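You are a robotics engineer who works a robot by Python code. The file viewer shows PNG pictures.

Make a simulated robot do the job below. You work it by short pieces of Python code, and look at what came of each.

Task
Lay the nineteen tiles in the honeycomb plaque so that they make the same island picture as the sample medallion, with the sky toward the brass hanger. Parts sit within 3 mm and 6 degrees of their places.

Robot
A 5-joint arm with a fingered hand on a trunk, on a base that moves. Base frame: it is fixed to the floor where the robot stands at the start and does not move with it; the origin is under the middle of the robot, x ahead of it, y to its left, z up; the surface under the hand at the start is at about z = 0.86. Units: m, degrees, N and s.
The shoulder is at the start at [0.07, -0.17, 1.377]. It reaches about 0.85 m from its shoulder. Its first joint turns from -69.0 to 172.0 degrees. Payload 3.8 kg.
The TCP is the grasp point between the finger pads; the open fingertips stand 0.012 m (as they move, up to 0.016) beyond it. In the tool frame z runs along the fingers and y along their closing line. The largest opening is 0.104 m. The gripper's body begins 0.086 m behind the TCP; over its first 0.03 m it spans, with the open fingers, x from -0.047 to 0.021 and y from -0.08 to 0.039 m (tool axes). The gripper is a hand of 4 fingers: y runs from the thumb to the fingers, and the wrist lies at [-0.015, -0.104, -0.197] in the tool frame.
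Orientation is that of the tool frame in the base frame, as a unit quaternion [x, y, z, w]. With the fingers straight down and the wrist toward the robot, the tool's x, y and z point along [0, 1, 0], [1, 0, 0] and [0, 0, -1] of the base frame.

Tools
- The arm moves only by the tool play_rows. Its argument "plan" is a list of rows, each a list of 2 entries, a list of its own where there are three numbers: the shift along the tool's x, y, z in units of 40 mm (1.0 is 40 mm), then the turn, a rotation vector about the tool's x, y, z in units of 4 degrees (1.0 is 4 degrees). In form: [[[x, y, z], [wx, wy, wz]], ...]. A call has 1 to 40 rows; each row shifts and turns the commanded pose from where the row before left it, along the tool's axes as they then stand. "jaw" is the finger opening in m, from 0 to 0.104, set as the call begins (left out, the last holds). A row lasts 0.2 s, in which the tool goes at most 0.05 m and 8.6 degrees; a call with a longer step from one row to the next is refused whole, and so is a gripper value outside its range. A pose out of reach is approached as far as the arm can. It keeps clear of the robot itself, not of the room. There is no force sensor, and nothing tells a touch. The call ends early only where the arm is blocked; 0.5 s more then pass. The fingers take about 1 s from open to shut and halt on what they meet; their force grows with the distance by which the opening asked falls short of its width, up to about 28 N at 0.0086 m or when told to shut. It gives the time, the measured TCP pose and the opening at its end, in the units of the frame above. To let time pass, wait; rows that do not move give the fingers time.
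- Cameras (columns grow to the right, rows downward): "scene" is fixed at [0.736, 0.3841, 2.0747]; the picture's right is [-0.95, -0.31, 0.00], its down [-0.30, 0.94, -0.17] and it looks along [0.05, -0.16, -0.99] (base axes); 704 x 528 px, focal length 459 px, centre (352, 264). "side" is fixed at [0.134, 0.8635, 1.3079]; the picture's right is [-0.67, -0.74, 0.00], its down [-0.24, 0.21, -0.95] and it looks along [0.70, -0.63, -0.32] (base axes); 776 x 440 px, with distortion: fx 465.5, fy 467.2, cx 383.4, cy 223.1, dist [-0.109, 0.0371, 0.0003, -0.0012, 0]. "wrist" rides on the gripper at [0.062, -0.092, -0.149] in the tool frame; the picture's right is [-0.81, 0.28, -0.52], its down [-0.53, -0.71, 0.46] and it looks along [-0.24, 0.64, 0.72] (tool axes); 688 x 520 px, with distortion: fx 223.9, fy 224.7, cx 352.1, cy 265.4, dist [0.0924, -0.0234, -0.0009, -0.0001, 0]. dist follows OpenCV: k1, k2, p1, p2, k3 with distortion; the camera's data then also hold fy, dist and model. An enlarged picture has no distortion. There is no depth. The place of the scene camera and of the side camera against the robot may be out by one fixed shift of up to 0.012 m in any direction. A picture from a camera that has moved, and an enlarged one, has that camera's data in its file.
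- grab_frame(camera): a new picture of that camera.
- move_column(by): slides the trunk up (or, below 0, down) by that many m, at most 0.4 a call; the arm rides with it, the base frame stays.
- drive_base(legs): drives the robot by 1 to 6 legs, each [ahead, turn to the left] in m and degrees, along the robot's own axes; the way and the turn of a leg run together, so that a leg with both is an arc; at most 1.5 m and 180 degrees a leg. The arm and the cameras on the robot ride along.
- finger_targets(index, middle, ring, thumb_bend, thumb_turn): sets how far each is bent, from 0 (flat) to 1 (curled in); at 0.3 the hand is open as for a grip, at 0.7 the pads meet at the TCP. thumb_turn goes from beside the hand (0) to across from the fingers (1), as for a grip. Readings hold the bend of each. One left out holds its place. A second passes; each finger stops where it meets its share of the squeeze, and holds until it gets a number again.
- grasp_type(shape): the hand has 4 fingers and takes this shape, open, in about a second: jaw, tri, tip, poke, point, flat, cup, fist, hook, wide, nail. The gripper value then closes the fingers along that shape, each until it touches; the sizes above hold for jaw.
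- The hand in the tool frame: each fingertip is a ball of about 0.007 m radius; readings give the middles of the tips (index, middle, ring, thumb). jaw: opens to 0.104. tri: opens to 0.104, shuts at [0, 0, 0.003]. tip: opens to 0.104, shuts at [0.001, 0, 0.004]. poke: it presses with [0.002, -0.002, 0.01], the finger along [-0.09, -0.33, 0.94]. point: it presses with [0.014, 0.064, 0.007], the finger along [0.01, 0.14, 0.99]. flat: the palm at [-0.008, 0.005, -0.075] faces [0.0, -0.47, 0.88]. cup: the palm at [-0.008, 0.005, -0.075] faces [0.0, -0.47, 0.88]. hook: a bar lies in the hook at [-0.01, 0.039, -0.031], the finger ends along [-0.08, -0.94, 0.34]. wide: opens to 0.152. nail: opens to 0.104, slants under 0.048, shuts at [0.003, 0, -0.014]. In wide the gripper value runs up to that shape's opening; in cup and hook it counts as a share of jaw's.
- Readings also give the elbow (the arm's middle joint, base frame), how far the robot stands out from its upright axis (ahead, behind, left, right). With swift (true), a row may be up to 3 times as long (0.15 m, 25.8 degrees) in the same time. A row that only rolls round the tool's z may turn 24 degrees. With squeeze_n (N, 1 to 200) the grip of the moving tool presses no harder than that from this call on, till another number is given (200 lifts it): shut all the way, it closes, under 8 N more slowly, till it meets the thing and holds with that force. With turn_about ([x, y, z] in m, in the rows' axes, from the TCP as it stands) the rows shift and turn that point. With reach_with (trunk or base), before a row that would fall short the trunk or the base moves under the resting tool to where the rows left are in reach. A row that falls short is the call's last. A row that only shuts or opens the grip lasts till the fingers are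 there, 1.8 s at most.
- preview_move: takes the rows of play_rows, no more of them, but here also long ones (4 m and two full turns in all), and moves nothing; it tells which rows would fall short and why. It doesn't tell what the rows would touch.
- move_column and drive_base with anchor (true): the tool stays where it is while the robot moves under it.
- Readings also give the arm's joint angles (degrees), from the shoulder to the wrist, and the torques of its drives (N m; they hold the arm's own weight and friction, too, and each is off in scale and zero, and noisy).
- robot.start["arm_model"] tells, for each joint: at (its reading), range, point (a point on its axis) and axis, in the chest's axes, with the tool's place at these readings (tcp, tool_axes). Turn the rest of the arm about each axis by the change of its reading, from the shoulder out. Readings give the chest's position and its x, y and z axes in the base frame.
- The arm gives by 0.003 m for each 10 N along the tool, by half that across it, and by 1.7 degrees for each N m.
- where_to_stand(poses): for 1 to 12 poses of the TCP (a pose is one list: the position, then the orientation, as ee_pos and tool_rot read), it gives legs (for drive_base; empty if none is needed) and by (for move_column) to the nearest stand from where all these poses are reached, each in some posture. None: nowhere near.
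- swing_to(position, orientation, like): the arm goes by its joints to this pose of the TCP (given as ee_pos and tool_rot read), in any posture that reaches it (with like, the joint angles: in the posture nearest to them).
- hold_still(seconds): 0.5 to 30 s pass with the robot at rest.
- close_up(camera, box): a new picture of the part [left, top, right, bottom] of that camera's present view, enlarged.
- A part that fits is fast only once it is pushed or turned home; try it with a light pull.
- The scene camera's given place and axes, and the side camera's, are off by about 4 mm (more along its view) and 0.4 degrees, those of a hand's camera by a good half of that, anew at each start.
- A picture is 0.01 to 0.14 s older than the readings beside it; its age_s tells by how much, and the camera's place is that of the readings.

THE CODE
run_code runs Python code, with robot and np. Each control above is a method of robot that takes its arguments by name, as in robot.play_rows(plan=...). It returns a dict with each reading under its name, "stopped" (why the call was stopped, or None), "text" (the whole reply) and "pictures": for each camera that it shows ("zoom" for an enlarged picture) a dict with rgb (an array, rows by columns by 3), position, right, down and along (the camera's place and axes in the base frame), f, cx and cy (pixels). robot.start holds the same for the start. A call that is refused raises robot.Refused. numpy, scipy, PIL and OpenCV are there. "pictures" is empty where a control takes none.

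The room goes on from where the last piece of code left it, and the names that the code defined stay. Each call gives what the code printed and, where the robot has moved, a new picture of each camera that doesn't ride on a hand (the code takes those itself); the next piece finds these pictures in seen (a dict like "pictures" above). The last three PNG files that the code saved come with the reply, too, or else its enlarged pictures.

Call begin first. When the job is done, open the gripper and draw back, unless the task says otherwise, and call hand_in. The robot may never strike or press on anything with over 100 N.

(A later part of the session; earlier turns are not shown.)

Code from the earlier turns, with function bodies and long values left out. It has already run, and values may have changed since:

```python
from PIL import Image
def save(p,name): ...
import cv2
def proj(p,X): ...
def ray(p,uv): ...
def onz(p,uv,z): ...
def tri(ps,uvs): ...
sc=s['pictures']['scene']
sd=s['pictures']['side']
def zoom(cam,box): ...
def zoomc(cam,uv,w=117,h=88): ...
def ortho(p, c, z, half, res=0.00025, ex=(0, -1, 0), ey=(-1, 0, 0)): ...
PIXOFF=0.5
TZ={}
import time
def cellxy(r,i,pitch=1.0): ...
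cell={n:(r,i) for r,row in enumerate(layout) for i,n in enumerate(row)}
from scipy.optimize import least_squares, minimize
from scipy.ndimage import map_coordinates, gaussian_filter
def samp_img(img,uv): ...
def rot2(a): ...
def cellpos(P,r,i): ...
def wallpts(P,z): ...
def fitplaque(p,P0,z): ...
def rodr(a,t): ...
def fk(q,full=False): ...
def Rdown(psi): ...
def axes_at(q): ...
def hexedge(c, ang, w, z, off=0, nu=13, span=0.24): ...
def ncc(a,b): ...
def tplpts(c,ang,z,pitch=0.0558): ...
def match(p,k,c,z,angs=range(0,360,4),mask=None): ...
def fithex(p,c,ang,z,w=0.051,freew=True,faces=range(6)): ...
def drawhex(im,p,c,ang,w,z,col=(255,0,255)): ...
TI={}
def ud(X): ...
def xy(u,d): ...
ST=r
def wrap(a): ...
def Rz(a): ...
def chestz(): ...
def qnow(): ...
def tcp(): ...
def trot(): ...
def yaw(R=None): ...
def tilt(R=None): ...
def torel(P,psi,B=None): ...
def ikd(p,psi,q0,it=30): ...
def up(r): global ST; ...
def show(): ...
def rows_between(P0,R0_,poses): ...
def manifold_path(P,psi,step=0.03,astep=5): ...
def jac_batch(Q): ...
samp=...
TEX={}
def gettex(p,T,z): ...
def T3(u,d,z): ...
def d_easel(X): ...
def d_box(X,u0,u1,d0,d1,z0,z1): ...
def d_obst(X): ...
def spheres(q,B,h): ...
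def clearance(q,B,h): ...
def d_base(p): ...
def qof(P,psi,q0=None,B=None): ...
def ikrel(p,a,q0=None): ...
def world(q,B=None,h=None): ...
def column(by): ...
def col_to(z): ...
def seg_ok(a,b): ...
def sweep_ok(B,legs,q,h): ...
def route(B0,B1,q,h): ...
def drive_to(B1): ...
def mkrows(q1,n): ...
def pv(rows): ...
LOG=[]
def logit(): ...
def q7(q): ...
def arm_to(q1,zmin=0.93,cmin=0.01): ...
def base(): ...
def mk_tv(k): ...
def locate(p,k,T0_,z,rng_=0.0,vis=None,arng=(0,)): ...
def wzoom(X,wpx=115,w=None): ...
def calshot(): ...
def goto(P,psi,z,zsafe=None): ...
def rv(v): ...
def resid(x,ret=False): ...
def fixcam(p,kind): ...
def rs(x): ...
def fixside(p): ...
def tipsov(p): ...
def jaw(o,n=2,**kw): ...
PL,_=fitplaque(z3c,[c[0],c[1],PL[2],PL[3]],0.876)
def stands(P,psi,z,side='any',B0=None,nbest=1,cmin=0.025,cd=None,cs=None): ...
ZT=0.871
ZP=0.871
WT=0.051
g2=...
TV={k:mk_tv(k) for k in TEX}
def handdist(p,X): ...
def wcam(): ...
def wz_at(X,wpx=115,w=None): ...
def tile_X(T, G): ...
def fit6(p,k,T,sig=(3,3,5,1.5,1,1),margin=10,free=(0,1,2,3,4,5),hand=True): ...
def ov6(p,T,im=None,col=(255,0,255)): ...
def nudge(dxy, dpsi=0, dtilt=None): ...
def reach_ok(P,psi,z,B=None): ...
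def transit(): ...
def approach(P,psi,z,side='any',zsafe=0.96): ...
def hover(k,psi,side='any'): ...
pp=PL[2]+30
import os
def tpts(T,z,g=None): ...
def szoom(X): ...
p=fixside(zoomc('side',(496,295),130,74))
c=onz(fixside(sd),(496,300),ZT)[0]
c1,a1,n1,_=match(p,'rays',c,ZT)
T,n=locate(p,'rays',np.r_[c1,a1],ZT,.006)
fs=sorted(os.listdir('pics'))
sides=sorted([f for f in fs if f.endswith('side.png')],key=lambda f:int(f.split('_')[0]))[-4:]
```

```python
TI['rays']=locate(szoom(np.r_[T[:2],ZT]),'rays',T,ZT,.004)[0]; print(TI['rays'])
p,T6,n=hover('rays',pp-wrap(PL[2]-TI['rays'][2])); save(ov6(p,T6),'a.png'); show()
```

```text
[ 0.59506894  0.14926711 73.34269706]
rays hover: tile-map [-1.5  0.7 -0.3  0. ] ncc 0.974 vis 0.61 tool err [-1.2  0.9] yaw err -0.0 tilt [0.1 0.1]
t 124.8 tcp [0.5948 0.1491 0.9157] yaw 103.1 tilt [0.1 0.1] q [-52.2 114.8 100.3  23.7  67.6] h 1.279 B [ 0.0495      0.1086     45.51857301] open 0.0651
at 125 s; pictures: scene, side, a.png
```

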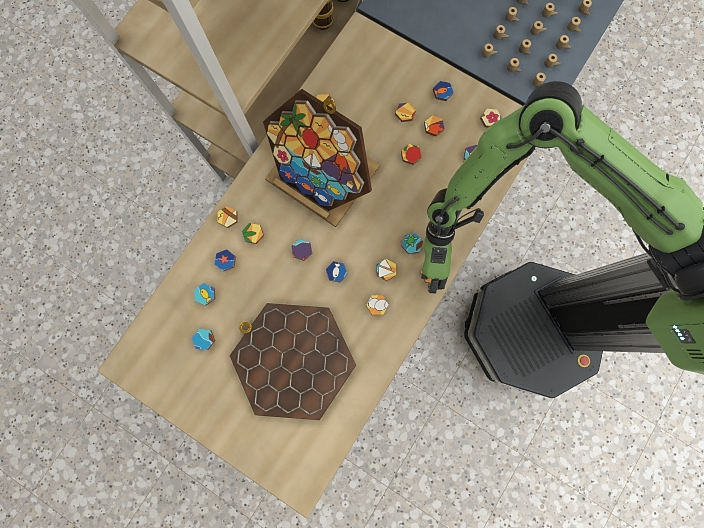

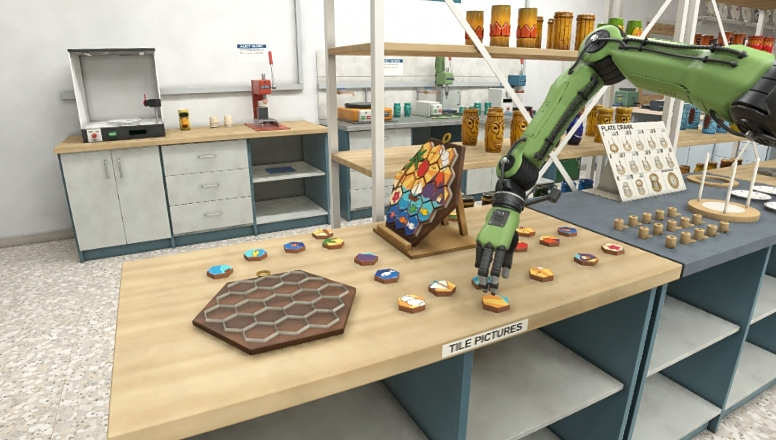

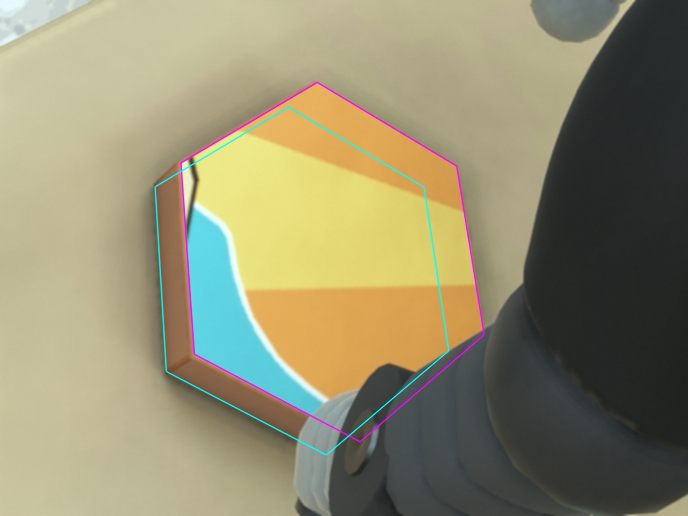

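```python
def T6mat(T):
    M=np.eye(4); M[:3,:3]=rv([T[4],T[5],0])@Rz(T[2]-90); M[:3,3]=[T[0],T[1],T[3]]; return M
def matT6(M):
    R=M[:3,:3]; n=R[:,2]; ax=np.cross([0,0,1],n); s_=np.linalg.norm(ax); w=np.degrees(ax/max(s_,1e-12)*np.arcsin(min(1,s_))); R2=rv(w).T@R
    return np.array([M[0,3],M[1,3],(np.degrees(np.arctan2(R2[1,0],R2[0,0]))+90)%360,M[2,3],w[0],w[1]])
def toolM():
    M=np.eye(4); M[:3,:3]=trot(); M[:3,3]=tcp(); return M
HELD=None
def inhand(k,G,sig=(3,3,4,1.5,1.5,1.5)):
    T=matT6(toolM()@G); p=wz_at(np.r_[T[:2],T[3]])
    T,n,fr=fit6(p,k,T,sig=sig,margin=9)
    G=np.linalg.inv(toolM())@T6mat(T)
    print('  in hand: xyz',(G[:3,3]*1000).round(1),'rel yaw %.1f'%wrap(T[2]-yaw()),'world tilt',T[4:].round(1),'ncc %.3f vis %.2f'%(n,fr),'open',ST['opening'])
    return G,p,T,n
def grab(k,T6,psi,zg=0.0022):
    global HELD
    z0=tcp()[2]; dpsi=wrap(psi-yaw()); d=T6[:2]-tcp()[:2]; dzn=0
    if np.linalg.norm(d)>0.001 or abs(dpsi)>1: dzn=nudge(d,dpsi)
    else: d=d*0; dpsi=0
    zt=0.5*(T6[3]+ZT)
    column(zt+zg-0.5*(z0+dzn+tcp()[2]))
    G=np.linalg.inv(toolM())@T6mat(T6); print('  low',tcp(),'tile in tool',(G[:3,3]*1000).round(1),ST['joint torques'])
    jaw(0.0,3,squeeze_n=9); print('  shut',ST['opening'],ST['fingertips'])
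    G,p0,T,n=inhand(k,G); im0=ov6(p0,T)
    column(0.012); column(0.03)
    G,p,T,n=inhand(k,G); HELD=(k,G)
    return np.hstack([im0,ov6(p,T)]),n
im,n=grab('rays',T6,pp-wrap(PL[2]-T6[2])); save(im,'a.png')
save(fixside(zoomc('side',proj(sd,tcp())[0],130,74)),'b.png')
```

```text
low [0.5939 0.15   0.8734] tile in tool [0.3 0.1 2.4] [10.06, 8.0, -0.72, -1.04, 0.03, 0.31, 0.12]
  shut 0.0471 [[0.0073, 0.0304, 0.0042], [-0.0091, 0.0301, 0.0037], [-0.0247, -0.0064, -0.0636], [-0.0005, -0.0317, 0.0036]]
  in hand: xyz [-0.  -2.5  3.5] rel yaw -29.4 world tilt [-1.4  1.3] ncc 0.934 vis 0.56 open 0.0471
  in hand: xyz [-0.6 -2.2  4.7] rel yaw -28.8 world tilt [-2.   2.6] ncc 0.938 vis 0.57 open 0.0471
at 130 s; pictures: scene, side, a.png, b.png
```

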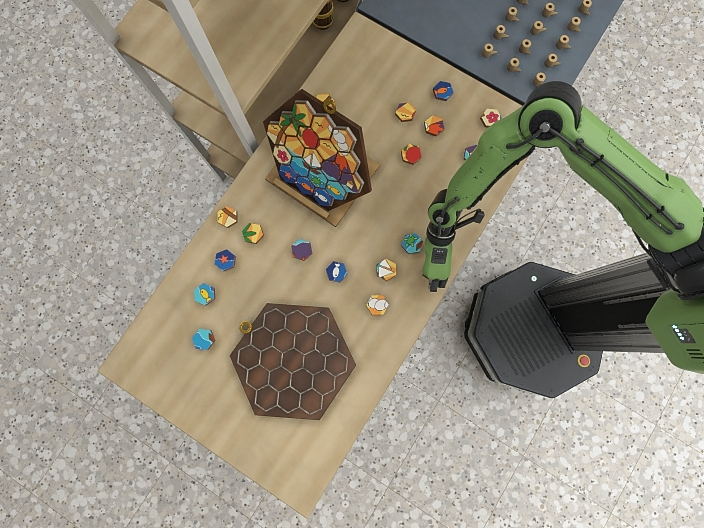

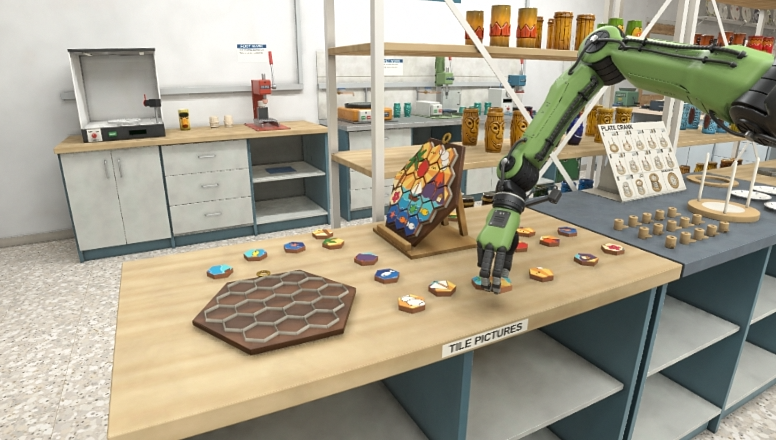

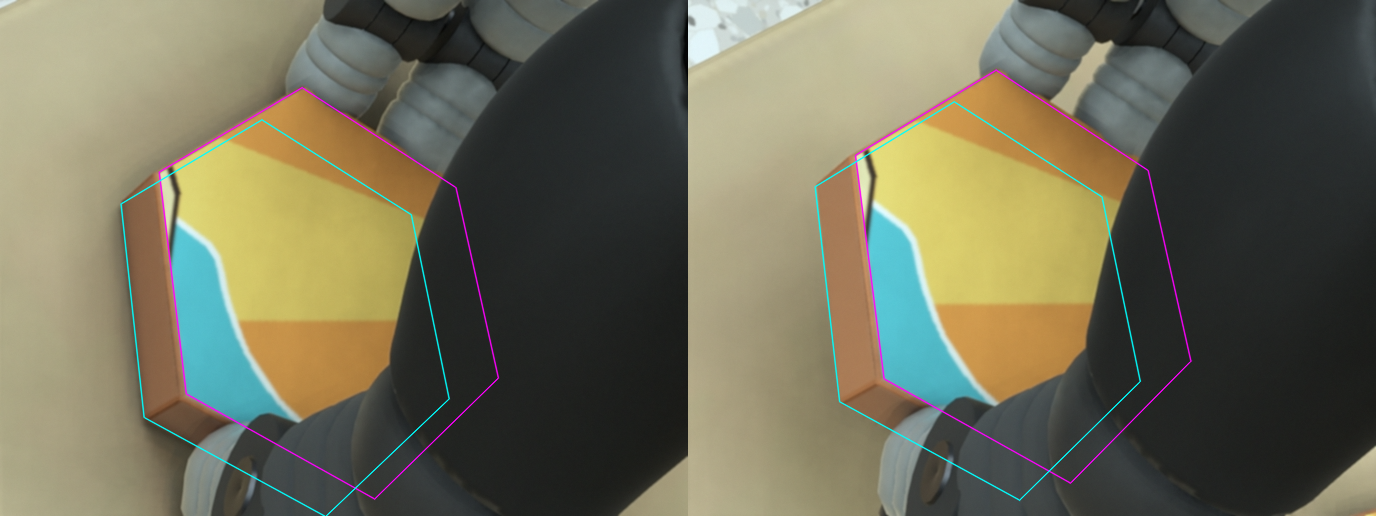

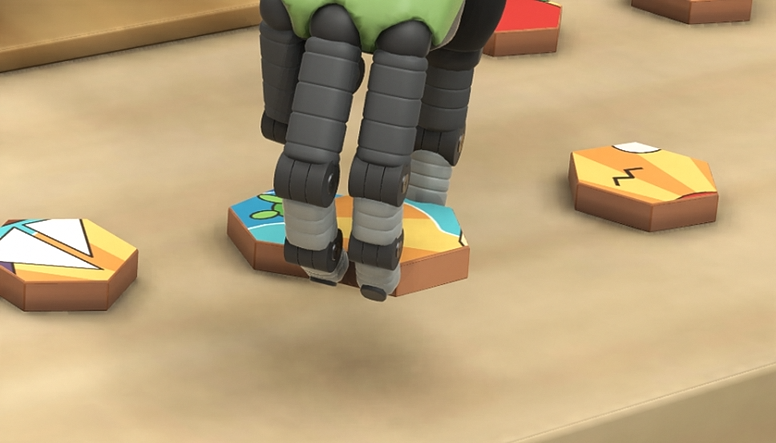

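```python
def inhex(g,a): return np.maximum.reduce([abs(g[:,0]),abs(.5*g[:,0]+.866*g[:,1]),abs(.5*g[:,0]-.866*g[:,1])])<a
_us=np.arange(-.0252,.0253,.0007); _vs=np.arange(-.0294,.0295,.0007); _U,_V=np.meshgrid(_us,_vs); _g=np.c_[_U.ravel(),_V.ravel()]; _m=inhex(_g,WT/2-.0009)
g3=_g[_m]; _id=np.full(_m.shape,-1); _id[_m]=np.arange(_m.sum()); _id=_id.reshape(_U.shape)
PAIR=np.vstack([np.c_[_id[:,:-1].ravel(),_id[:,1:].ravel()],np.c_[_id[:-1].ravel(),_id[1:].ravel()]]); PAIR=PAIR[(PAIR>=0).all(1)]
def mk_tg(k): return {sg:np.log(20+samp_img(gaussian_filter(TEX[k].astype(float),(s_,s_,0)),g3*[4000,-4000]+128)) for sg,s_ in((0,2.2),(1,0.6))}
TG={k:mk_tg(k) for k in TEX}
def samp_fast(img,uv):
    uv=(uv-PIXOFF).astype(np.float32); return cv2.remap(img,uv[None,:,0].copy(),uv[None,:,1].copy(),cv2.INTER_LINEAR,borderMode=cv2.BORDER_REPLICATE)[0]
FN=np.repeat(np.array([np.r_[rot2(120+60*j)@[1,0],0] for j in range(6)]),25,0); EC=hexedge((0,0),90,WT,0,0,25,.25)
def fit6(p,k,T,sig=(3,3,5,1.5,1,1),margin=10,free=(0,1,2,3,4,5),hand=True,bottom=True):
    T=np.array(T,float); img0=np.asarray(p['rgb']).astype(np.float32); S6=np.array([.001,.001,1,.001,1,1]); free=list(free); x=np.zeros(6)
    ppm=p['f']/((np.r_[T[:2],T[3]]-p['position'])@p['along'])/1000
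    for lv,smm in ((0,.6),(1,.27)):
        sg=max(.5,smm*ppm) if ppm>3 else max(.3,(smm-.15)*ppm)
        img=np.log(20+cv2.GaussianBlur(img0,(0,0),sg)); Tc=T+x*S6
        vis=lambda G:(handdist(p,tile_X(Tc,G))>margin) if hand else np.ones(len(G),bool)
        m=vis(g3); pr=PAIR[m[PAIR].all(1)]; tv=TG[k][lv]; dt=tv[pr[:,0]]-tv[pr[:,1]]; dt=dt/np.linalg.norm(dt)
        dd=.0005 if lv else .0009
        Ei=EC-FN*dd; Eo=EC+FN*dd; me=vis(Eo); Ei,Eo=Ei[me],Eo[me]
        if bottom:
            Xe=tile_X(Tc,EC); Nn=tile_X(Tc,EC+FN)-Xe; vv=p['position']-Xe; fr=(Nn*vv).sum(1)/np.linalg.norm(vv,axis=1)>.2
            Eb_=EC+[0,0,-.012]; fr&=vis(Eb_); Ei=np.vstack([Ei,(Eb_+[0,0,dd*1.3])[fr]]); Eo=np.vstack([Eo,(Eb_-[0,0,dd*1.3])[fr]])
        G=np.vstack([np.c_[g3,0*g3[:,0]],Ei,Eo]); n1=len(g3); n2=len(Ei)
        def parts(v):
            a=samp_fast(img,proj(p,tile_X(T+v*S6,G))).astype(float); da=a[pr[:,0]]-a[pr[:,1]]
            return (da*dt).sum()/np.linalg.norm(da),np.sqrt(np.linalg.norm(a[n1:n1+n2]-a[n1+n2:],axis=1)).mean()
        def f(y):
            v=x.copy(); v[free]=y; a,b=parts(v)
            return -a-0.8*b+0.001*((v/np.array(sig))**2).sum()
        y0=x[free]; st=np.array([.7,.7,1.2,.7,1,1])[free]
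        for rep in range(3):
            y0=minimize(f,y0,method='Nelder-Mead',options=dict(initial_simplex=y0+np.vstack([np.zeros(len(free)),np.diag(st)]),xatol=.03,fatol=5e-5,maxfev=400)).x; st=-st*.8
        x[free]=y0
    return T+x*S6,parts(x)[0],m.mean()
def inhand(k,G,sig=(3,3,4,1.5,2,2),quiet=False):
    T=matT6(toolM()@G); p=wz_at(np.r_[T[:2],T[3]])
    c,n=locate(p,k,T[:3],T[3],0.0031,handdist(p,tpts(T[:3],T[3]))>20); T[:3]=c
    T,n,fr=fit6(p,k,T,sig=sig,margin=8)
    G=np.linalg.inv(toolM())@T6mat(T)
    if not quiet: print('  in hand: xyz',(G[:3,3]*1000).round(1),'rel yaw %.1f'%wrap(T[2]-yaw()),'world tilt',T[4:].round(1),'ncc %.3f vis %.2f'%(n,fr),'open',ST['opening'])
    return G,p,T,n
t0=time.time()
G0=HELD[1].copy()
for dz_ in (0,-.002,-.003):
    G1=G0.copy(); G1[2,3]+=dz_; G,p,T,n=inhand('rays',G1)
print(time.time()-t0); HELD=('rays',G)
def cellT(k): return np.r_[cellpos(PL,*cell[k]),PL[2]]
def tool_for(Tt,G):
    Tn=matT6(toolM()@G); da=wrap(Tt[2]-Tn[2]); return Tt[:2]-rot2(da)@(Tn[:2]-tcp()[:2]),wrap(yaw()+da)
P,psi=tool_for(cellT('rays'),G); print(P,psi)
approach(P,psi,0.905,'front'); show()
G,p,T,n=inhand('rays',G); save(ov6(p,T),'a.png')
def ovwalls(p,z,im=None,col=(0,255,0)):
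    im=np.asarray(p['rgb']).astype(np.uint8).copy() if im is None else im
    for k in cell:
        c=cellT(k); V=np.array([[*(c[:2]+rot2(c[2]+60*j)@[PL[3]/np.sqrt(3),0]),z] for j in range(6)])
        if ((V-p['position'])@p['along']).min()>.03: cv2.polylines(im,[((proj(p,V)-.5)*16).astype(np.int32)],True,col,1,cv2.LINE_AA,4)
    return im
pw=fixcam(zoom('wrist',[130,170,430,397]),'wrist'); save(ovwalls(pw,.877),'b.png'); save(wcam(),'c.png')
```

```text
in hand: xyz [-0.6 -2.3  4.2] rel yaw -28.7 world tilt [-1.1  2.2] ncc 0.887 vis 0.57 open 0.0471
  in hand: xyz [-0.3 -3.   2.9] rel yaw -29.0 world tilt [-1.3  1.7] ncc 0.885 vis 0.57 open 0.0471
  in hand: xyz [-0.1 -3.5  2.1] rel yaw -29.1 world tilt [-1.2  1.3] ncc 0.883 vis 0.56 open 0.0471
8.63144850730896
[0.89398219 0.53123788] 12.446757103050345
drove; err [1. 5.] 0.1
t 148.3 tcp [0.8949 0.5321 0.9056] yaw 12.3 tilt [-0.1  0.1] q [-56.8 129.5  85.8  -1.5 135.5] h 1.227 B [ 0.2169      0.7862     19.73052055] open 0.047
  in hand: xyz [-2.8 -3.8  0.9] rel yaw -29.3 world tilt [1.6 1.6] ncc 0.886 vis 0.56 open 0.047
at 148 s; pictures: scene, side, a.png, b.png, c.png
```

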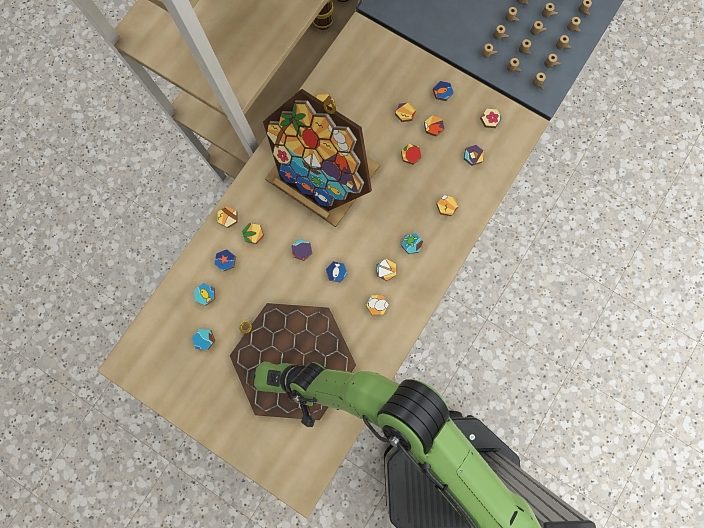

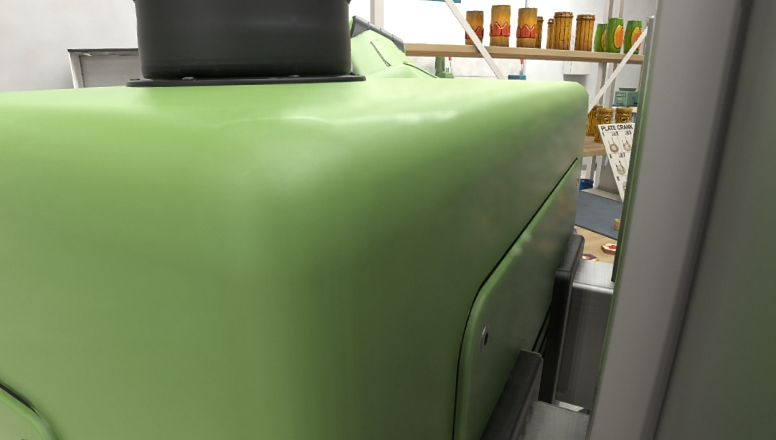

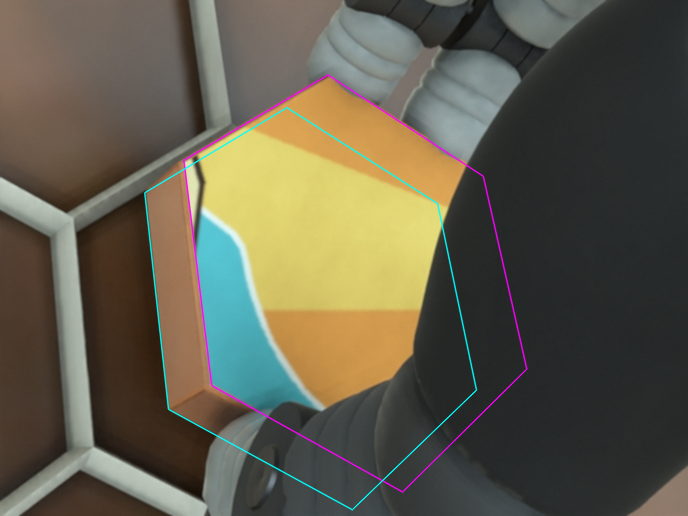

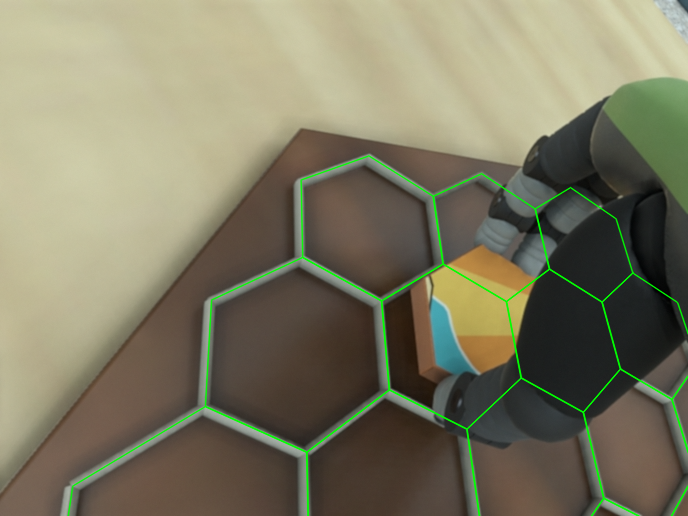

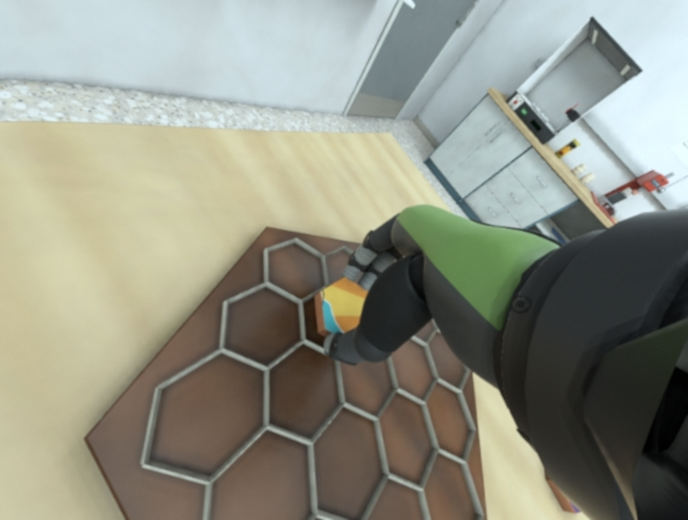

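```python
print(ST['fingertips'],ST['bend'])
def qmin(f,x0,steps,iters=4,shrink=.8):
    n=len(x0); x=np.array(x0,float); st=np.array(steps,float); I=np.eye(n); pr=[(i,j) for i in range(n) for j in range(i)]
    for it in range(iters):
        f0=f(x); fp=np.array([f(x+st*I[i]) for i in range(n)]); fm=np.array([f(x-st*I[i]) for i in range(n)])
        g=(fp-fm)/2; Hh=np.diag(fp+fm-2*f0)
        for i,j in pr:
            Hh[i,j]=Hh[j,i]=(f(x+st*(I[i]+I[j]))+f(x-st*(I[i]+I[j]))-fp[i]-fm[i]-fp[j]-fm[j]+2*f0)/2
        w_,V=np.linalg.eigh(Hh); w_=np.maximum(abs(w_),abs(w_).max()*.01+1e-9); d=-V@((V.T@g)/w_); d*=min(1,4/max(1e-9,np.linalg.norm(d)))
        c=min((f(x+st*d*a),a) for a in (0,.25,.5,1,1.6)); x=x+st*d*c[1]; st*=shrink
    return x
def fit6(p,k,T,sig=(1.5,1.5),margin=10,hand=True,zprior=None,ew=.8):
    T=np.array(T,float); img0=np.asarray(p['rgb']).astype(np.float32); x=np.zeros(6); zp_=T[3] if zprior is None else zprior
    vis0=(handdist(p,tile_X(T,g3))>margin) if hand else np.ones(len(g3),bool)
    gc=np.r_[g3[vis0].mean(0),0]; Xc=tile_X(T,gc[None])[0]; rd=Xc-p['position']; dist=np.linalg.norm(rd); rd/=dist
    def mk(v):
        Tn=T+[0,0,v[3],0,v[4],v[5]]; X=Xc+np.r_[v[:2],0]*.001+rd*v[2]*.001; d=X-tile_X(Tn,gc[None])[0]; Tn[[0,1,3]]+=d; return Tn
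    ppm=p['f']/dist/1000
    for lv,smm in ((0,.6),(1,.27)):
        sg=max(.5,smm*ppm) if ppm>3 else max(.3,(smm-.15)*ppm)
        img=np.log(20+cv2.GaussianBlur(img0,(0,0),sg)); Tc=mk(x)
        vis=lambda G:(handdist(p,tile_X(Tc,G))>margin) if hand else np.ones(len(G),bool)
        m=vis(g3); pr=PAIR[m[PAIR].all(1)]; tv=TG[k][lv]; dt=tv[pr[:,0]]-tv[pr[:,1]]; dt=dt/np.linalg.norm(dt)
        dd=.00045 if lv else .0009
        Ei=EC-FN*dd; Eo=EC+FN*dd; me=vis(Eo); Ei,Eo=Ei[me],Eo[me]
        Xe=tile_X(Tc,EC); Nn=tile_X(Tc,EC+FN)-Xe; vv=p['position']-Xe; fr=(Nn*vv).sum(1)/np.linalg.norm(vv,axis=1)>.2
        G=np.vstack([np.c_[g3,0*g3[:,0]],Ei,Eo]); n1=len(g3); n2=len(Ei)
        def parts(v):
            a=samp_fast(img,proj(p,tile_X(mk(v),G))); da=a[pr[:,0]]-a[pr[:,1]]
            return float((da*dt).sum()/np.linalg.norm(da)),float(np.sqrt(np.linalg.norm(a[n1:n1+n2]-a[n1+n2:],axis=1)).mean())
        def f(v):
            a,b=parts(v); Tn=mk(v)
            return -a-ew*b+0.001*(((Tn[3]-zp_)*1000/sig[0])**2+(Tn[4]**2+Tn[5]**2)/sig[1]**2)
        x=qmin(f,x,np.array([.3,.3,2,1,1.2,1.2])*(1 if lv==0 else .5),iters=3 if lv else 4)
    return mk(x),parts(x)[0],m.mean()
def inhand(k,G,sig=(1.2,2),quiet=False,zprior=None):
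    T=matT6(toolM()@G); p=wz_at(np.r_[T[:2],T[3]])
    c,n=locate(p,k,T[:3],T[3],0.0031,handdist(p,tpts(T[:3],T[3]))>20); T[:3]=c
    T,n,fr=fit6(p,k,T,sig=sig,margin=8,zprior=None if zprior is None else tcp()[2]-zprior)
    G=np.linalg.inv(toolM())@T6mat(T)
    if not quiet: print('  in hand: xyz',(G[:3,3]*1000).round(1),'rel yaw %.1f'%wrap(T[2]-yaw()),'tilt',T[4:].round(1),'ncc %.3f vis %.2f'%(n,fr),'open',ST['opening'])
    return G,p,T,n
t0=time.time()
for dz_ in (0,.002,.004):
    G1=G.copy(); G1[2,3]+=dz_; G2,p,T,n=inhand('rays',G1,sig=(5,5))
print(time.time()-t0)
save(ov6(p,T),'a.png')
# wall cross-section: close view
X=np.r_[cellpos(PL,*cell['flower']),ZP]; pz=wz_at(X+[0,0.02,0]); im=ovwalls(pz,.877); im=ovwalls(pz,.871,im,(255,0,0)); save(im,'b.png')
```

```text
[[0.009, 0.0303, 0.0038], [-0.0085, 0.0301, 0.0034], [-0.0247, -0.0049, -0.0649], [-0.0001, -0.0333, 0.003]] [0.53, 0.53, 1.0, 0.52, 1.0]
  in hand: xyz [-3.1 -3.4  1.5] rel yaw -29.4 tilt [0.9 0.9] ncc 0.888 vis 0.56 open 0.047
  in hand: xyz [-3.1 -3.5  1.2] rel yaw -29.4 tilt [0.8 0.9] ncc 0.889 vis 0.56 open 0.047
  in hand: xyz [-3.2 -3.2  1.7] rel yaw -29.4 tilt [0.9 0.9] ncc 0.891 vis 0.56 open 0.047
9.898647785186768
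at 148 s; pictures: a.png, b.png
```

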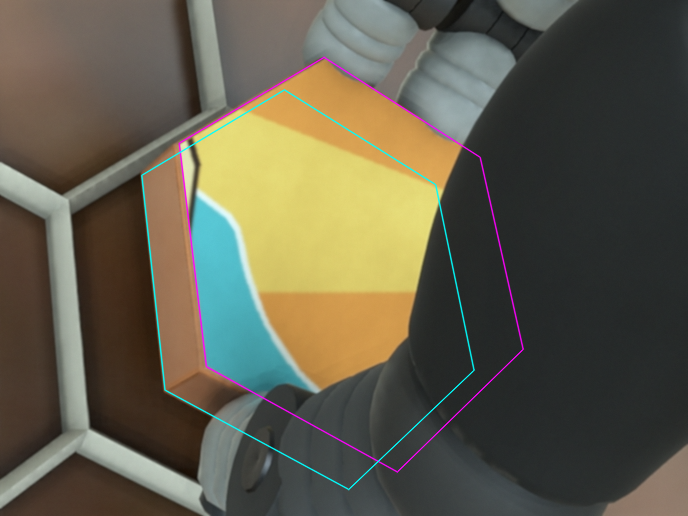

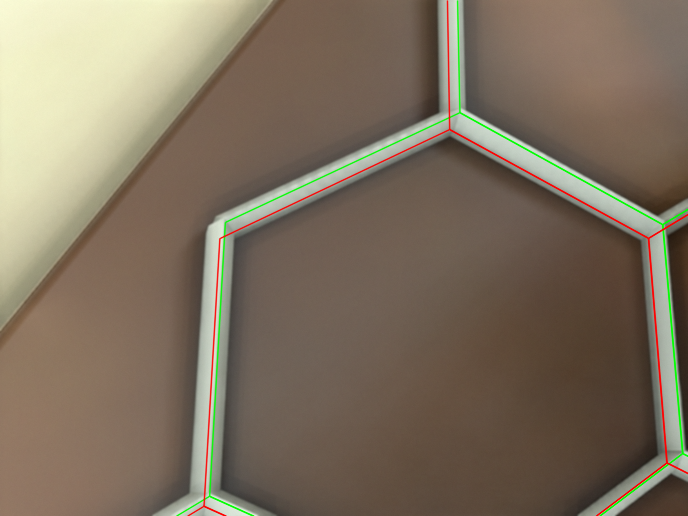

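```python
PLACED={}
def wallsegs():
    segs={}
    for k in cell:
        c=cellT(k)
        for j in range(6):
            n=rot2(c[2]+30+60*j)@[1,0]; m=c[:2]+n*PL[3]/2; key=tuple(np.round(rot2(-PL[2])@(m-PL[:2])/PL[3]*8+.01).astype(int))
            segs.setdefault(key,[m,n,[]])[2].append(k)
    return list(segs.values())
WG=np.array([1.7,3.5,6.0])
def blocked(p,X,Ts):
    b=np.zeros(len(X),bool)
    for T in Ts:
        for dz_ in (0,-.006,-.012):
            z=T[3]+dz_; t=(z-p['position'][2])/(X[:,2]-p['position'][2]); Y=p['position']+(X-p['position'])*t[:,None]
            b|=inhex((Y[:,:2]-T[:2])@rot2(T[2]-90),WT/2+.005)
    return b
def wall_meas(p,Ts,hand=True,rngmm=2.5):
    img=cv2.GaussianBlur(np.asarray(p['rgb']).astype(np.float32)[...,2:3].repeat(3,2),(0,0),.8); Hh,Ww=img.shape[:2]
    M=[];Nn=[]
    for m,n,ks in wallsegs():
        t=np.array([-n[1],n[0]])
        for u in (-.009,-.003,.003,.009): M.append(np.r_[m+t*u,ZP]); Nn.append(np.r_[n,0])
    M=np.array(M);Nn=np.array(Nn); Mc=M+[0,0,.003]
    ok=((Mc-p['position'])@p['along']>.05)&(np.linalg.norm(Mc-p['position'],axis=1)<(0.3 if hand else 9)); M,Nn,Mc=M[ok],Nn[ok],Mc[ok]
    uv=proj(p,Mc); ok=(uv[:,0]>20)&(uv[:,0]<Ww-20)&(uv[:,1]>20)&(uv[:,1]<Hh-20)&~blocked(p,Mc,Ts)
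    if hand: ok&=handdist(p,Mc)>28
    o=[]
    for m,n,c in zip(M[ok],Nn[ok],uv[ok]):
        t=np.cross([0,0,1],n); a=proj(p,[m+t*.001,m-t*.001]); d=a[0]-a[1]; d/=np.linalg.norm(d); e=np.array([-d[1],d[0]])
        ppm=p['f']/((m-p['position'])@p['along'])/1000
        cs=np.array([m+n*s_*WG[0]*.001+[0,0,h*.001] for s_ in(-1,1) for h in (0,WG[1])]+[m+[0,0,WG[2]*.001]]); s_=(proj(p,cs)-c)@e
        lo,hi=s_.min(),s_.max(); ss_=np.arange(lo-rngmm*ppm,hi+rngmm*ppm,.25); prof=np.log(10+samp_fast(img,c+ss_[:,None]*e)[:,0]); g=np.gradient(prof)
        i0=np.argmax(np.where(abs(ss_-lo)<rngmm*ppm,g,-9)); i1=np.argmin(np.where(abs(ss_-hi)<rngmm*ppm,g,9))
        if g[i0]>.012 and g[i1]<-.012 and abs((ss_[i1]-ss_[i0])-(hi-lo))<1.6*ppm: o.append((m,n,c,e,ss_[i0],ss_[i1],ppm))
    return o
def camcorr(p,x,P0):
    p=dict(p); R=rv(x[3:6]); p['position']=P0+R@(p['position']-P0)+x[:3]*.001
    for a in('right','down','along'): p[a]=R@p[a]
    return p
def wall_res(p,o,wg):
    if not o: return np.zeros(0)
    m,n,c,e,l,h,ppm=[np.array(v) for v in zip(*o)]
    S_=np.array([((proj(p,m+n*s_*wg[0]*.001+[0,0,hh*.001])-c)*e).sum(1) for s_,hh in((-1,0),(1,0),(-1,wg[1]),(1,wg[1]),(0,wg[2]))])
    return np.r_[(S_.min(0)-l)/ppm,(S_.max(0)-h)/ppm]
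def see_plaque(Theld=None,geom=False,verbose=True):
    P0=tcp(); w=wcam(); Ts=[np.r_[v,ZP+.012] for v in PLACED.values()]+([Theld] if Theld is not None else [])
    pics=[fixcam(zoom('wrist',b),'wrist') for b in([110,130,410,357],[130,293,430,520],[340,293,640,520])]
    lm=[]
    cand=[(k,v,ZP+.012) for k,v in PLACED.items()]+[(k,v,ZT) for k,v in TI.items() if k not in PLACED and (HELD is None or k!=HELD[0])]
    cand=sorted(cand,key=lambda c:np.linalg.norm(c[1][:2]-P0[:2]))
    for k,T,z in cand:
        X=np.r_[T[:2],z]
        if len(lm)>=6 or np.linalg.norm(X-w['position'])>.33 or (X-w['position'])@w['along']<.06: continue
        G=tpts(T,z); vis=(handdist(w,G)>22)
        if Theld is not None: vis&=~blocked(w,G,[Theld])
        if vis.mean()<.6: continue
        p=wz_at(X,w=w)
        if p is None: continue
        T1,n=locate(p,k,T,z,0.0031,vis)
        if n>.9:
            gc=g2[vis].mean(0)[None]; lm.append((k,tpts(T,z,gc)[0],proj(p,tpts(T1,z,gc))[0],p))
    x=np.zeros(6); wg=WG.copy()
    for it in range(2):
        obs=[wall_meas(camcorr(p,x,P0),Ts,rngmm=2.8 if it==0 else 1.3) for p in pics]
        def res(v,full=True):
            r=[wall_res(camcorr(p,v[:6],P0),o,v[6:] if geom else WG)/.6 for p,o in zip(pics,obs)]
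            for k,X,uv,p in lm: r.append((proj(camcorr(p,v[:6],P0),X)[0]-uv)/(p['f']/((X-p['position'])@p['along'])/1000)/.15)
            return np.concatenate(r+([v[:3]/[2,2,1.2],v[3:6]/.25] if full else []))
        so=least_squares(res,np.r_[x,wg] if geom else x,loss='soft_l1',diff_step=None); x=so.x[:6]
        if geom: wg=so.x[6:]
    sd_=np.sqrt(np.diag(np.linalg.pinv(so.jac.T@so.jac)))
    if verbose: print('  plaque: corr',so.x.round(2),'sd',sd_[:3].round(2),'walls',[len(o) for o in obs],'tiles',[l[0] for l in lm],'rms %.2f'%np.sqrt((res(so.x,False)**2).mean()))
    M=toolM(); M[:3,:3]=rv(x[3:6])@M[:3,:3]; M[:3,3]+=x[:3]*.001
    return M,camcorr(pics[0],x,P0),wg
t0=time.time()
M,pw,wg=see_plaque(T,geom=True); M,pw,_=see_plaque(T); print(time.time()-t0)
save(ovwalls(pw,.877),'b.png')
Tt=matT6(M@G2); print('tile - cell',((Tt[:3]-cellT('rays'))*[1000,1000,1]).round(1),'bottom above floor',round((Tt[3]-.012-ZP)*1000,1))
```

```text
plaque: corr [ 0.26 -0.16 -1.71  0.03 -0.08  0.01  1.49  3.35  5.83] sd [0.1  0.08 0.22] walls [39, 77, 54] tiles [] rms 0.53
  plaque: corr [ 0.27 -0.17 -1.65  0.04 -0.04  0.  ] sd [0.1  0.08 0.16] walls [39, 77, 54] tiles [] rms 0.69
9.0087730884552
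tile - cell [  2.2  -2.2 359.7] bottom above floor 19.2
at 148 s; pictures: b.png
```

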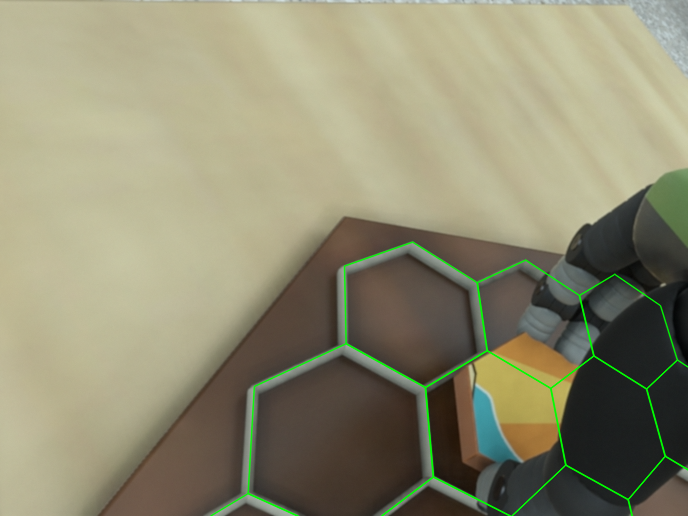

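```python
WG=np.array([1.5,3.35,5.85]); HELD=('rays',G2)
def neighbours(k,psi):
    c=cellT(k)[:2]; o=[]
    for s_ in(1,-1):
        x=c+s_*(rot2(psi)@[PL[3],0]); o.append(any(np.linalg.norm(v[:2]-x)<.02 for v in PLACED.values()))
    return o
def measure_held():
    global HELD
    k,G=HELD; G,p,T,n=inhand(k,G,sig=(1.5,2.5),quiet=True,zprior=0.0022); HELD=(k,G)
    assert n>.6,('tile not seen in hand',n)
    M,pw,_=see_plaque(T,verbose=False); Tt=matT6(M@G); C=cellT(k)
    # the tile's underside is what meets the walls
    bot=tile_X(Tt,np.array([[0,0,-.012]]))[0]; e=np.r_[bot[:2]-C[:2],wrap(Tt[2]-C[2])]
    print('  err',(e*[1000,1000,1]).round(1),'tcp above floor %.1f'%((M[2,3]-ZP)*1000),'bottom %.1f'%((bot[2]-ZP)*1000),'tilt',Tt[4:].round(1),'G',(G[:3,3]*1000).round(1),'ncc %.2f'%n,'corr',((M[:3,3]-tcp())*1000).round(1))
    return e,M,Tt,ov6(p,T)
def align(k):
    nb=neighbours(k,yaw()); hrel=0.0252 if any(nb) else 0.0175
    hhov=max(hrel+.004,0.0245); print('  neighbours',nb)
    for it in range(6):
        e,M,Tt,im=measure_held(); h=M[2,3]-ZP
        good_=np.linalg.norm(e[:2])<.0007 and abs(e[2])<1
        if good_ and h<hhov+.003: return M,hrel,im
        dzn=0
        if not good_:
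            r_=Tt[:2]-M[:2,3]; d=-e[:2]-(rot2(-e[2])@r_-r_)
            if h<hhov-.001: column(hhov-h); h=hhov
            dzn=nudge(d,-e[2])
        if abs(h+dzn-hhov)>.0015: column(hhov-(h+dzn))
    raise RuntimeError('not aligned')
def release(M,hrel):
    global HELD
    k=HELD[0]; tq0=np.array(ST['joint torques']); column(ZP+hrel-M[2,3]); print('  down',tcp(),'dtorque',(np.array(ST['joint torques'])-tq0).round(1))
    jaw(0.059,3); HELD=None; column(0.03)
    return check_wrist(k)
def check_wrist(k):
    C=cellT(k); p=wz_at(np.r_[C[:2],ZP+.012]); T,n=locate(p,k,C,ZP+.012,.0031,handdist(p,tpts(C,ZP+.012))>25)
    T6,n,_=fit6(p,k,np.r_[T,ZP+.012,0,0],sig=(3,5),margin=20)
    M,_,_=see_plaque(T6,verbose=False); Tt=matT6(M@np.linalg.inv(toolM())@T6mat(T6))
    print(' ',k,'laid: off',(np.r_[Tt[:2]-C[:2],wrap(Tt[2]-C[2]),Tt[3]-ZP-.012]*[1000,1000,1,1000]).round(1),'tilt',Tt[4:].round(1),'ncc %.2f'%n)
    PLACED[k]=Tt[:3]; return ov6(p,T6),Tt
M,hrel,im=align('rays'); im2,Tt=release(M,hrel); save(np.hstack([im,im2]),'a.png')
transit(); save(szoom(np.r_[cellT('rays')[:2],ZP]),'b.png')
```

```text
neighbours [False, False]
  err [ 2.1 -2.  -0.3] tcp above floor 32.9 bottom 19.1 tilt [0.9 0.7] G [-3.2 -3.1  1.8] ncc 0.89 corr [ 0.3 -0.2 -1.7]
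  err [ 0.  -0.   0.2] tcp above floor 22.4 bottom 10.1 tilt [0.7 0.5] G [-3.4 -2.6  0.3] ncc 0.89 corr [-0.6  0.4 -2.9]
  down [0.893  0.5332 0.8912] dtorque [ 1.4  0.1 -0.2 -0.5  0.   0.2 -0. ]
  rays laid: off [-0.7  0.5  0.3  0.6] tilt [0.3 0.3] ncc 0.90
at 158 s; pictures: scene, side, a.png, b.png
```

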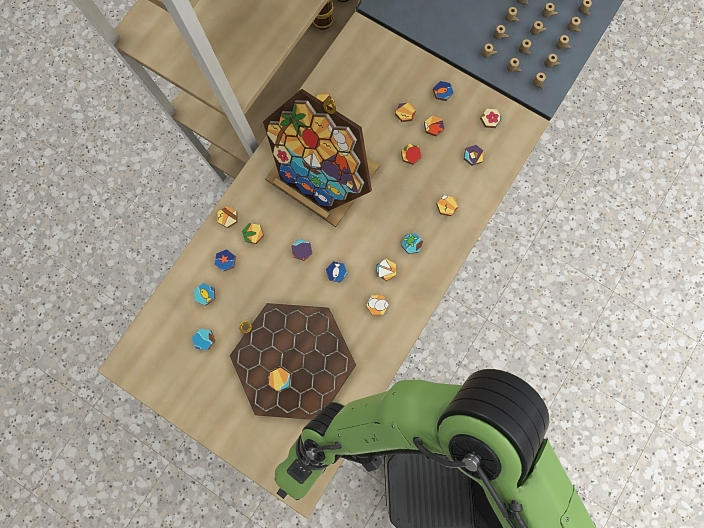

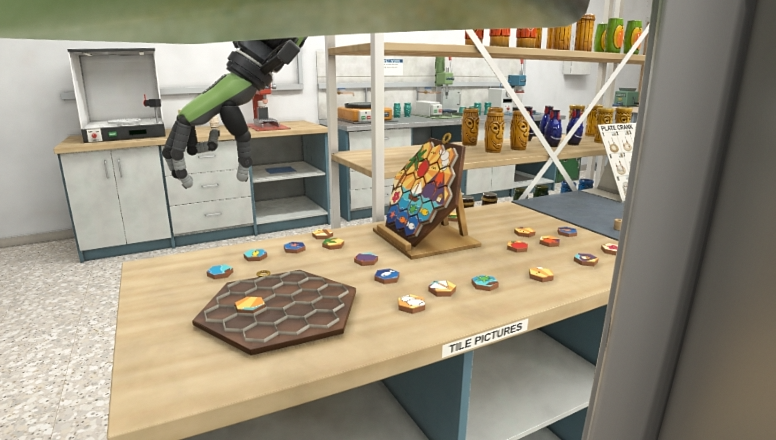

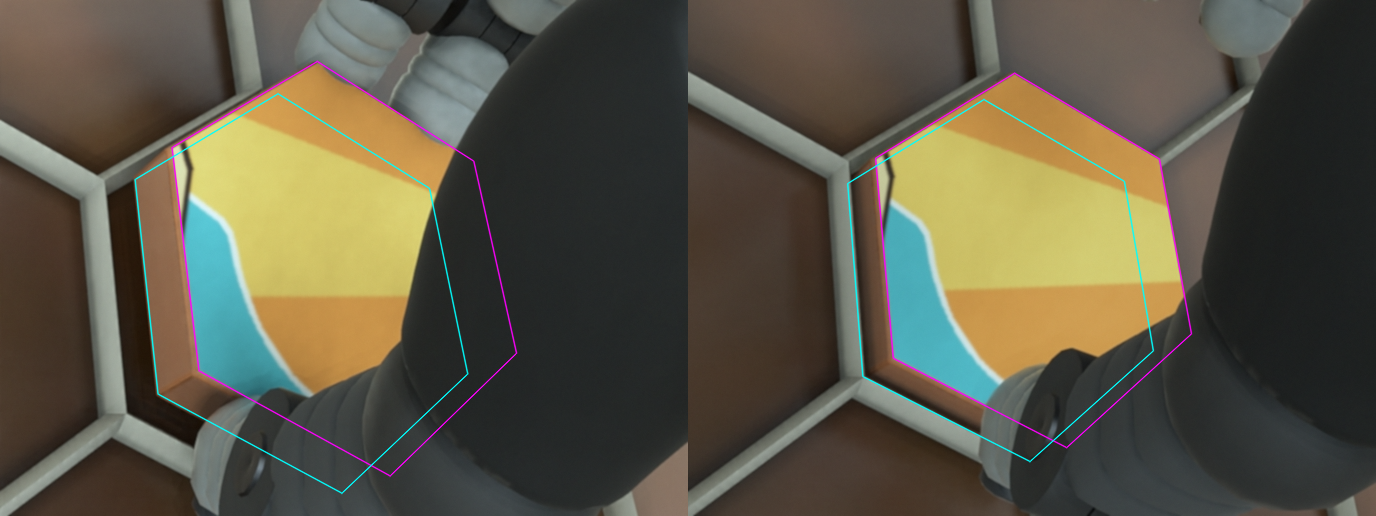

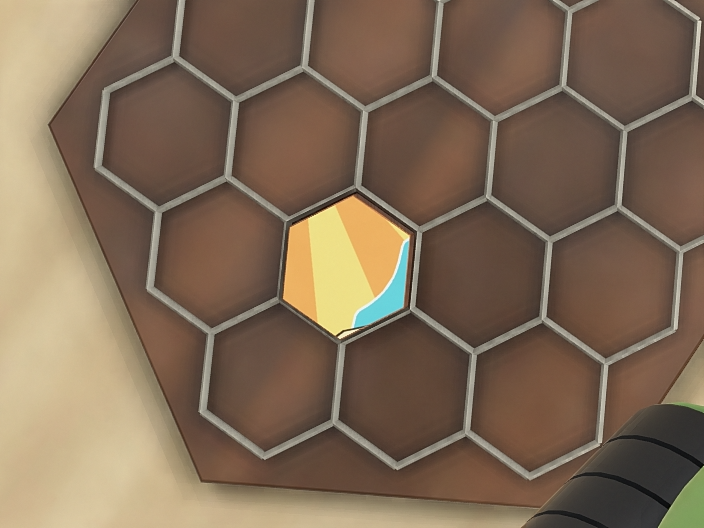

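```python
def scene_check(keys=None,verbose=True):
    out={}
    for k in keys or list(PLACED):
        C=cellT(k); p=szoom(np.r_[C[:2],ZP+.012]); T,n=locate(p,k,PLACED[k],ZP+.012,0.0016)
        out[k]=(T,n)
        if n>.93: PLACED[k]=T
        if verbose: print('  scene',k,(np.r_[T[:2]-C[:2],wrap(T[2]-C[2])]*[1000,1000,1]).round(1),round(n,3))
    return out
scene_check()
# palm template from the sample
c=cellxy(*cell['palm'])*[180,-180]+500; g=(np.arange(256)-127.5)*.00025/.056*180; U,V=np.meshgrid(g,g)
TEX['palm']=cv2.remap(samp,(c[0]+U).astype(np.float32),(c[1]+V).astype(np.float32),cv2.INTER_CUBIC); TV['palm']=mk_tv('palm'); TG['palm']=mk_tg('palm')
pz=fixcam(TZ['palm'],'scene'); c=onz(fixcam(sc,'scene'),(324,102),ZT)[0]
o=ortho(pz,c,ZT,0.05,0.0002); save(np.hstack([o,cv2.resize(TEX['palm'],(500,500))]),'a.png'); print(c)
OPT={}
def options(k):
    turn=wrap(PL[2]-TI[k][2]); C=cellpos(PL,*cell[k]); line=f'{k:7s} {turn:5.0f} '; OPT[k]=[]
    for j in range(6):
        pp=wrap(PL[2]+30+60*j)
        f=lambda o:'--' if not o else ('F' if ud(o[0][1])[1]<-.3 else 'B' if ud(o[0][1])[1]>.9 else 'L')+'%.0f'%(o[0][0]*10)
        a=stands(TI[k],pp-turn,.873,'front') or stands(TI[k],pp-turn,.873); b=stands(C,pp,.89,'front') or stands(C,pp,.89)
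        line+=f'| {pp:4.0f} {f(a):3s} {f(b):3s}'
        if a and b: OPT[k].append((pp,f(a),f(b)))
    print(line)
for k in TI:
    if k not in PLACED: options(k)
```

```text
scene rays [0.2 0.7 0.4] 0.996
[ 1.02264439 -0.23404957  0.871     ]
ofish    -141 |   13 --  F9 |   73 --  F9 |  133 --  F9 | -167 F15 -- | -107 F10 L12|  -47 F10 F14
birdR    -102 |   13 --  F10|   73 --  F9 |  133 --  F17| -167 --  B17| -107 F12 B11|  -47 F10 L10
volc      -13 |   13 F10 F10|   73 F9  F9 |  133 F18 F17| -167 --  -- | -107 --  B11|  -47 F17 L10
flower     31 |   13 F10 F9 |   73 F9  F9 |  133 F8  F10| -167 F12 B15| -107 --  L10|  -47 --  F16
sun       105 |   13 --  F10|   73 F17 F9 |  133 --  F17| -167 F9  B15| -107 --  B11|  -47 --  L9 
hut       128 |   13 --  F10|   73 --  F9 |  133 F9  F12| -167 F9  -- | -107 F9  B18|  -47 --  L11
birdT     -23 |   13 F9  F10|   73 F8  F10|  133 F10 -- | -167 --  B16| -107 --  B9 |  -47 F10 L9 
turtle   -164 |   13 --  F10|   73 --  F9 |  133 --  F10| -167 F10 -- | -107 F9  L13|  -47 F9  F16
sail      175 |   13 --  F10|   73 --  F9 |  133 F16 F12| -167 F9  B16| -107 F9  L12|  -47 F9  L9 
cloud    -156 |   13 F14 F10|   73 --  F10|  133 --  -- | -167 F10 -- | -107 F9  B10|  -47 F8  L10
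wfish     158 |   13 --  F9 |   73 --  F9 |  133 F14 F9 | -167 F9  -- | -107 F9  L14|  -47 --  F14
purple   -136 |   13 --  F10|   73 --  F9 |  133 B10 F12| -167 --  -- | -107 F10 L14|  -47 F19 L10
leaf       96 |   13 B9  F10|   73 B10 F10|  133 --  -- | -167 --  B14| -107 --  B9 |  -47 B13 L9 
trunk      -7 |   13 --  F10|   73 --  F9 |  133 --  F12| -167 --  B13| -107 B9  L10|  -47 B8  L9 
star     -117 |   13 --  F9 |   73 --  F9 |  133 B9  F9 | -167 B9  -- | -107 --  L11|  -47 --  F14
yfish     -71 |   13 --  F10|   73 --  F9 |  133 B13 F10| -167 B9  -- | -107 B9  L16|  -47 L12 F16
sea        92 |   13 B9  F9 |   73 L9  F9 |  133 L10 F10| -167 --  B17| -107 --  L12|  -47 B10 F16
at 158 s; pictures: a.png
```

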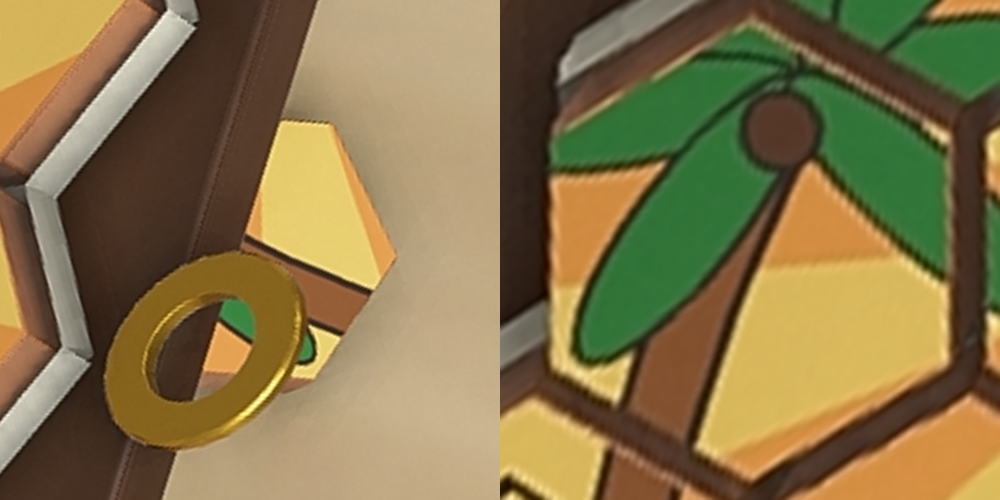

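```python
vis=np.array([not((u-0)**2<0) for u in range(len(g2))]); 
T=np.array([1.0226,-0.2345,92.]); X=tpts(T,ZT); px=np.c_[250-(X[:,1]-c[1])/.0002*0-(X[:,1]+0.23405)/.0002,250-(X[:,0]-1.02264)/.0002]
vis=(px[:,0]>305-(px[:,1]-20)*.25+8)&(np.linalg.norm(px-[205,350],axis=1)>115)
TI['palm'],n=locate(pz,'palm',T,ZT,.003,vis); print(TI['palm'],n); options('palm')
w=wcam(); im=np.asarray(w['rgb']).astype(np.uint8).copy()
for u in (1.0,1.5,2.0,2.5):
    for d in np.arange(-1,2.1,.25):
        X=T3(u,d,0)
        if (X-w['position'])@w['along']>.4*np.linalg.norm(X-w['position']): cv2.circle(im,tuple(int(v) for v in proj(w,X)[0]),3,(255,0,0) if u==2 else (0,0,255),-1)
save(im,'a.png')
import random
names=[k for k in cell if k not in PLACED]
ax_of=lambda pp:int(round((pp-PL[2]-30)/60))%3
NB={k:{a:[k2 for k2 in cell if k2!=k and np.linalg.norm(cellT(k2)[:2]-cellT(k)[:2])<.06 and abs(np.sin(np.radians(np.degrees(np.arctan2(*(cellT(k2)[:2]-cellT(k)[:2])[::-1]))-PL[2]-30-60*a)))<.1] for a in range(3)} for k in cell}
def optcost(o): return max(0,int(o[1][1:])-12)*.08+max(0,int(o[2][1:])-12)*.1+(o[1][0]!=o[2][0])*(.3 if 'L' in o[1][0]+o[2][0] else .45)
OPT['palm']=[(13.3,'F10','F10'),(73.3,'F10','F10')]
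def total(order,ret=False):
    done=set(PLACED); c=0; plan=[]
    for k in order:
        b=min((optcost(o)+any(n in done for n in NB[k][ax_of(o[0])]),o) for o in OPT[k]); c+=b[0]; plan.append((k,round(b[1][0]),b[1][1],b[1][2],[n for n in NB[k][ax_of(b[1][0])] if n in done])); done.add(k)
    return plan if ret else c
best=None
for rep in range(4):
    o=names[:]; random.shuffle(o); c=total(o)
    for it in range(6000):
        o2=o[:]; x=o2.pop(random.randrange(len(o))); o2.insert(random.randrange(len(o)),x); c2=total(o2)
        if c2<c-0.3*(1-it/6000)*np.log(random.random()): o,c=o2,c2
        if best is None or c<best[0]: best=(c,o[:])
print(best[0])
for l in total(best[1],True): print(l)
```

```text
[ 1.02338449 -0.23403024 85.76722557] 0.983747813880812
palm     -102 |   13 --  F10|   73 --  F9 |  133 --  F18| -167 --  B14| -107 --  L10|  -47 --  L9 
7.749999999999999
('trunk', -47, 'B8', 'L9', [])
('palm', 73, 'F10', 'F10', [])
('wfish', 133, 'F14', 'F9', [])
('purple', 133, 'B10', 'F12', [])
('star', 133, 'B9', 'F9', [])
('ofish', -47, 'F10', 'F14', [])
('sun', -167, 'F9', 'B15', [])
('turtle', -107, 'F9', 'L13', [])
('leaf', 73, 'B10', 'F10', [])
('flower', 73, 'F9', 'F9', [])
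('birdT', 13, 'F9', 'F10', [])
('cloud', 13, 'F14', 'F10', [])
('sail', -47, 'F9', 'L9', [])
('hut', 133, 'F9', 'F12', [])
('yfish', 133, 'B13', 'F10', ['hut', 'wfish'])
('sea', 73, 'L9', 'F9', ['flower', 'turtle'])
('volc', 73, 'F9', 'F9', [])
('birdR', -47, 'F10', 'L10', ['cloud', 'sail'])
at 158 s; pictures: a.png
```

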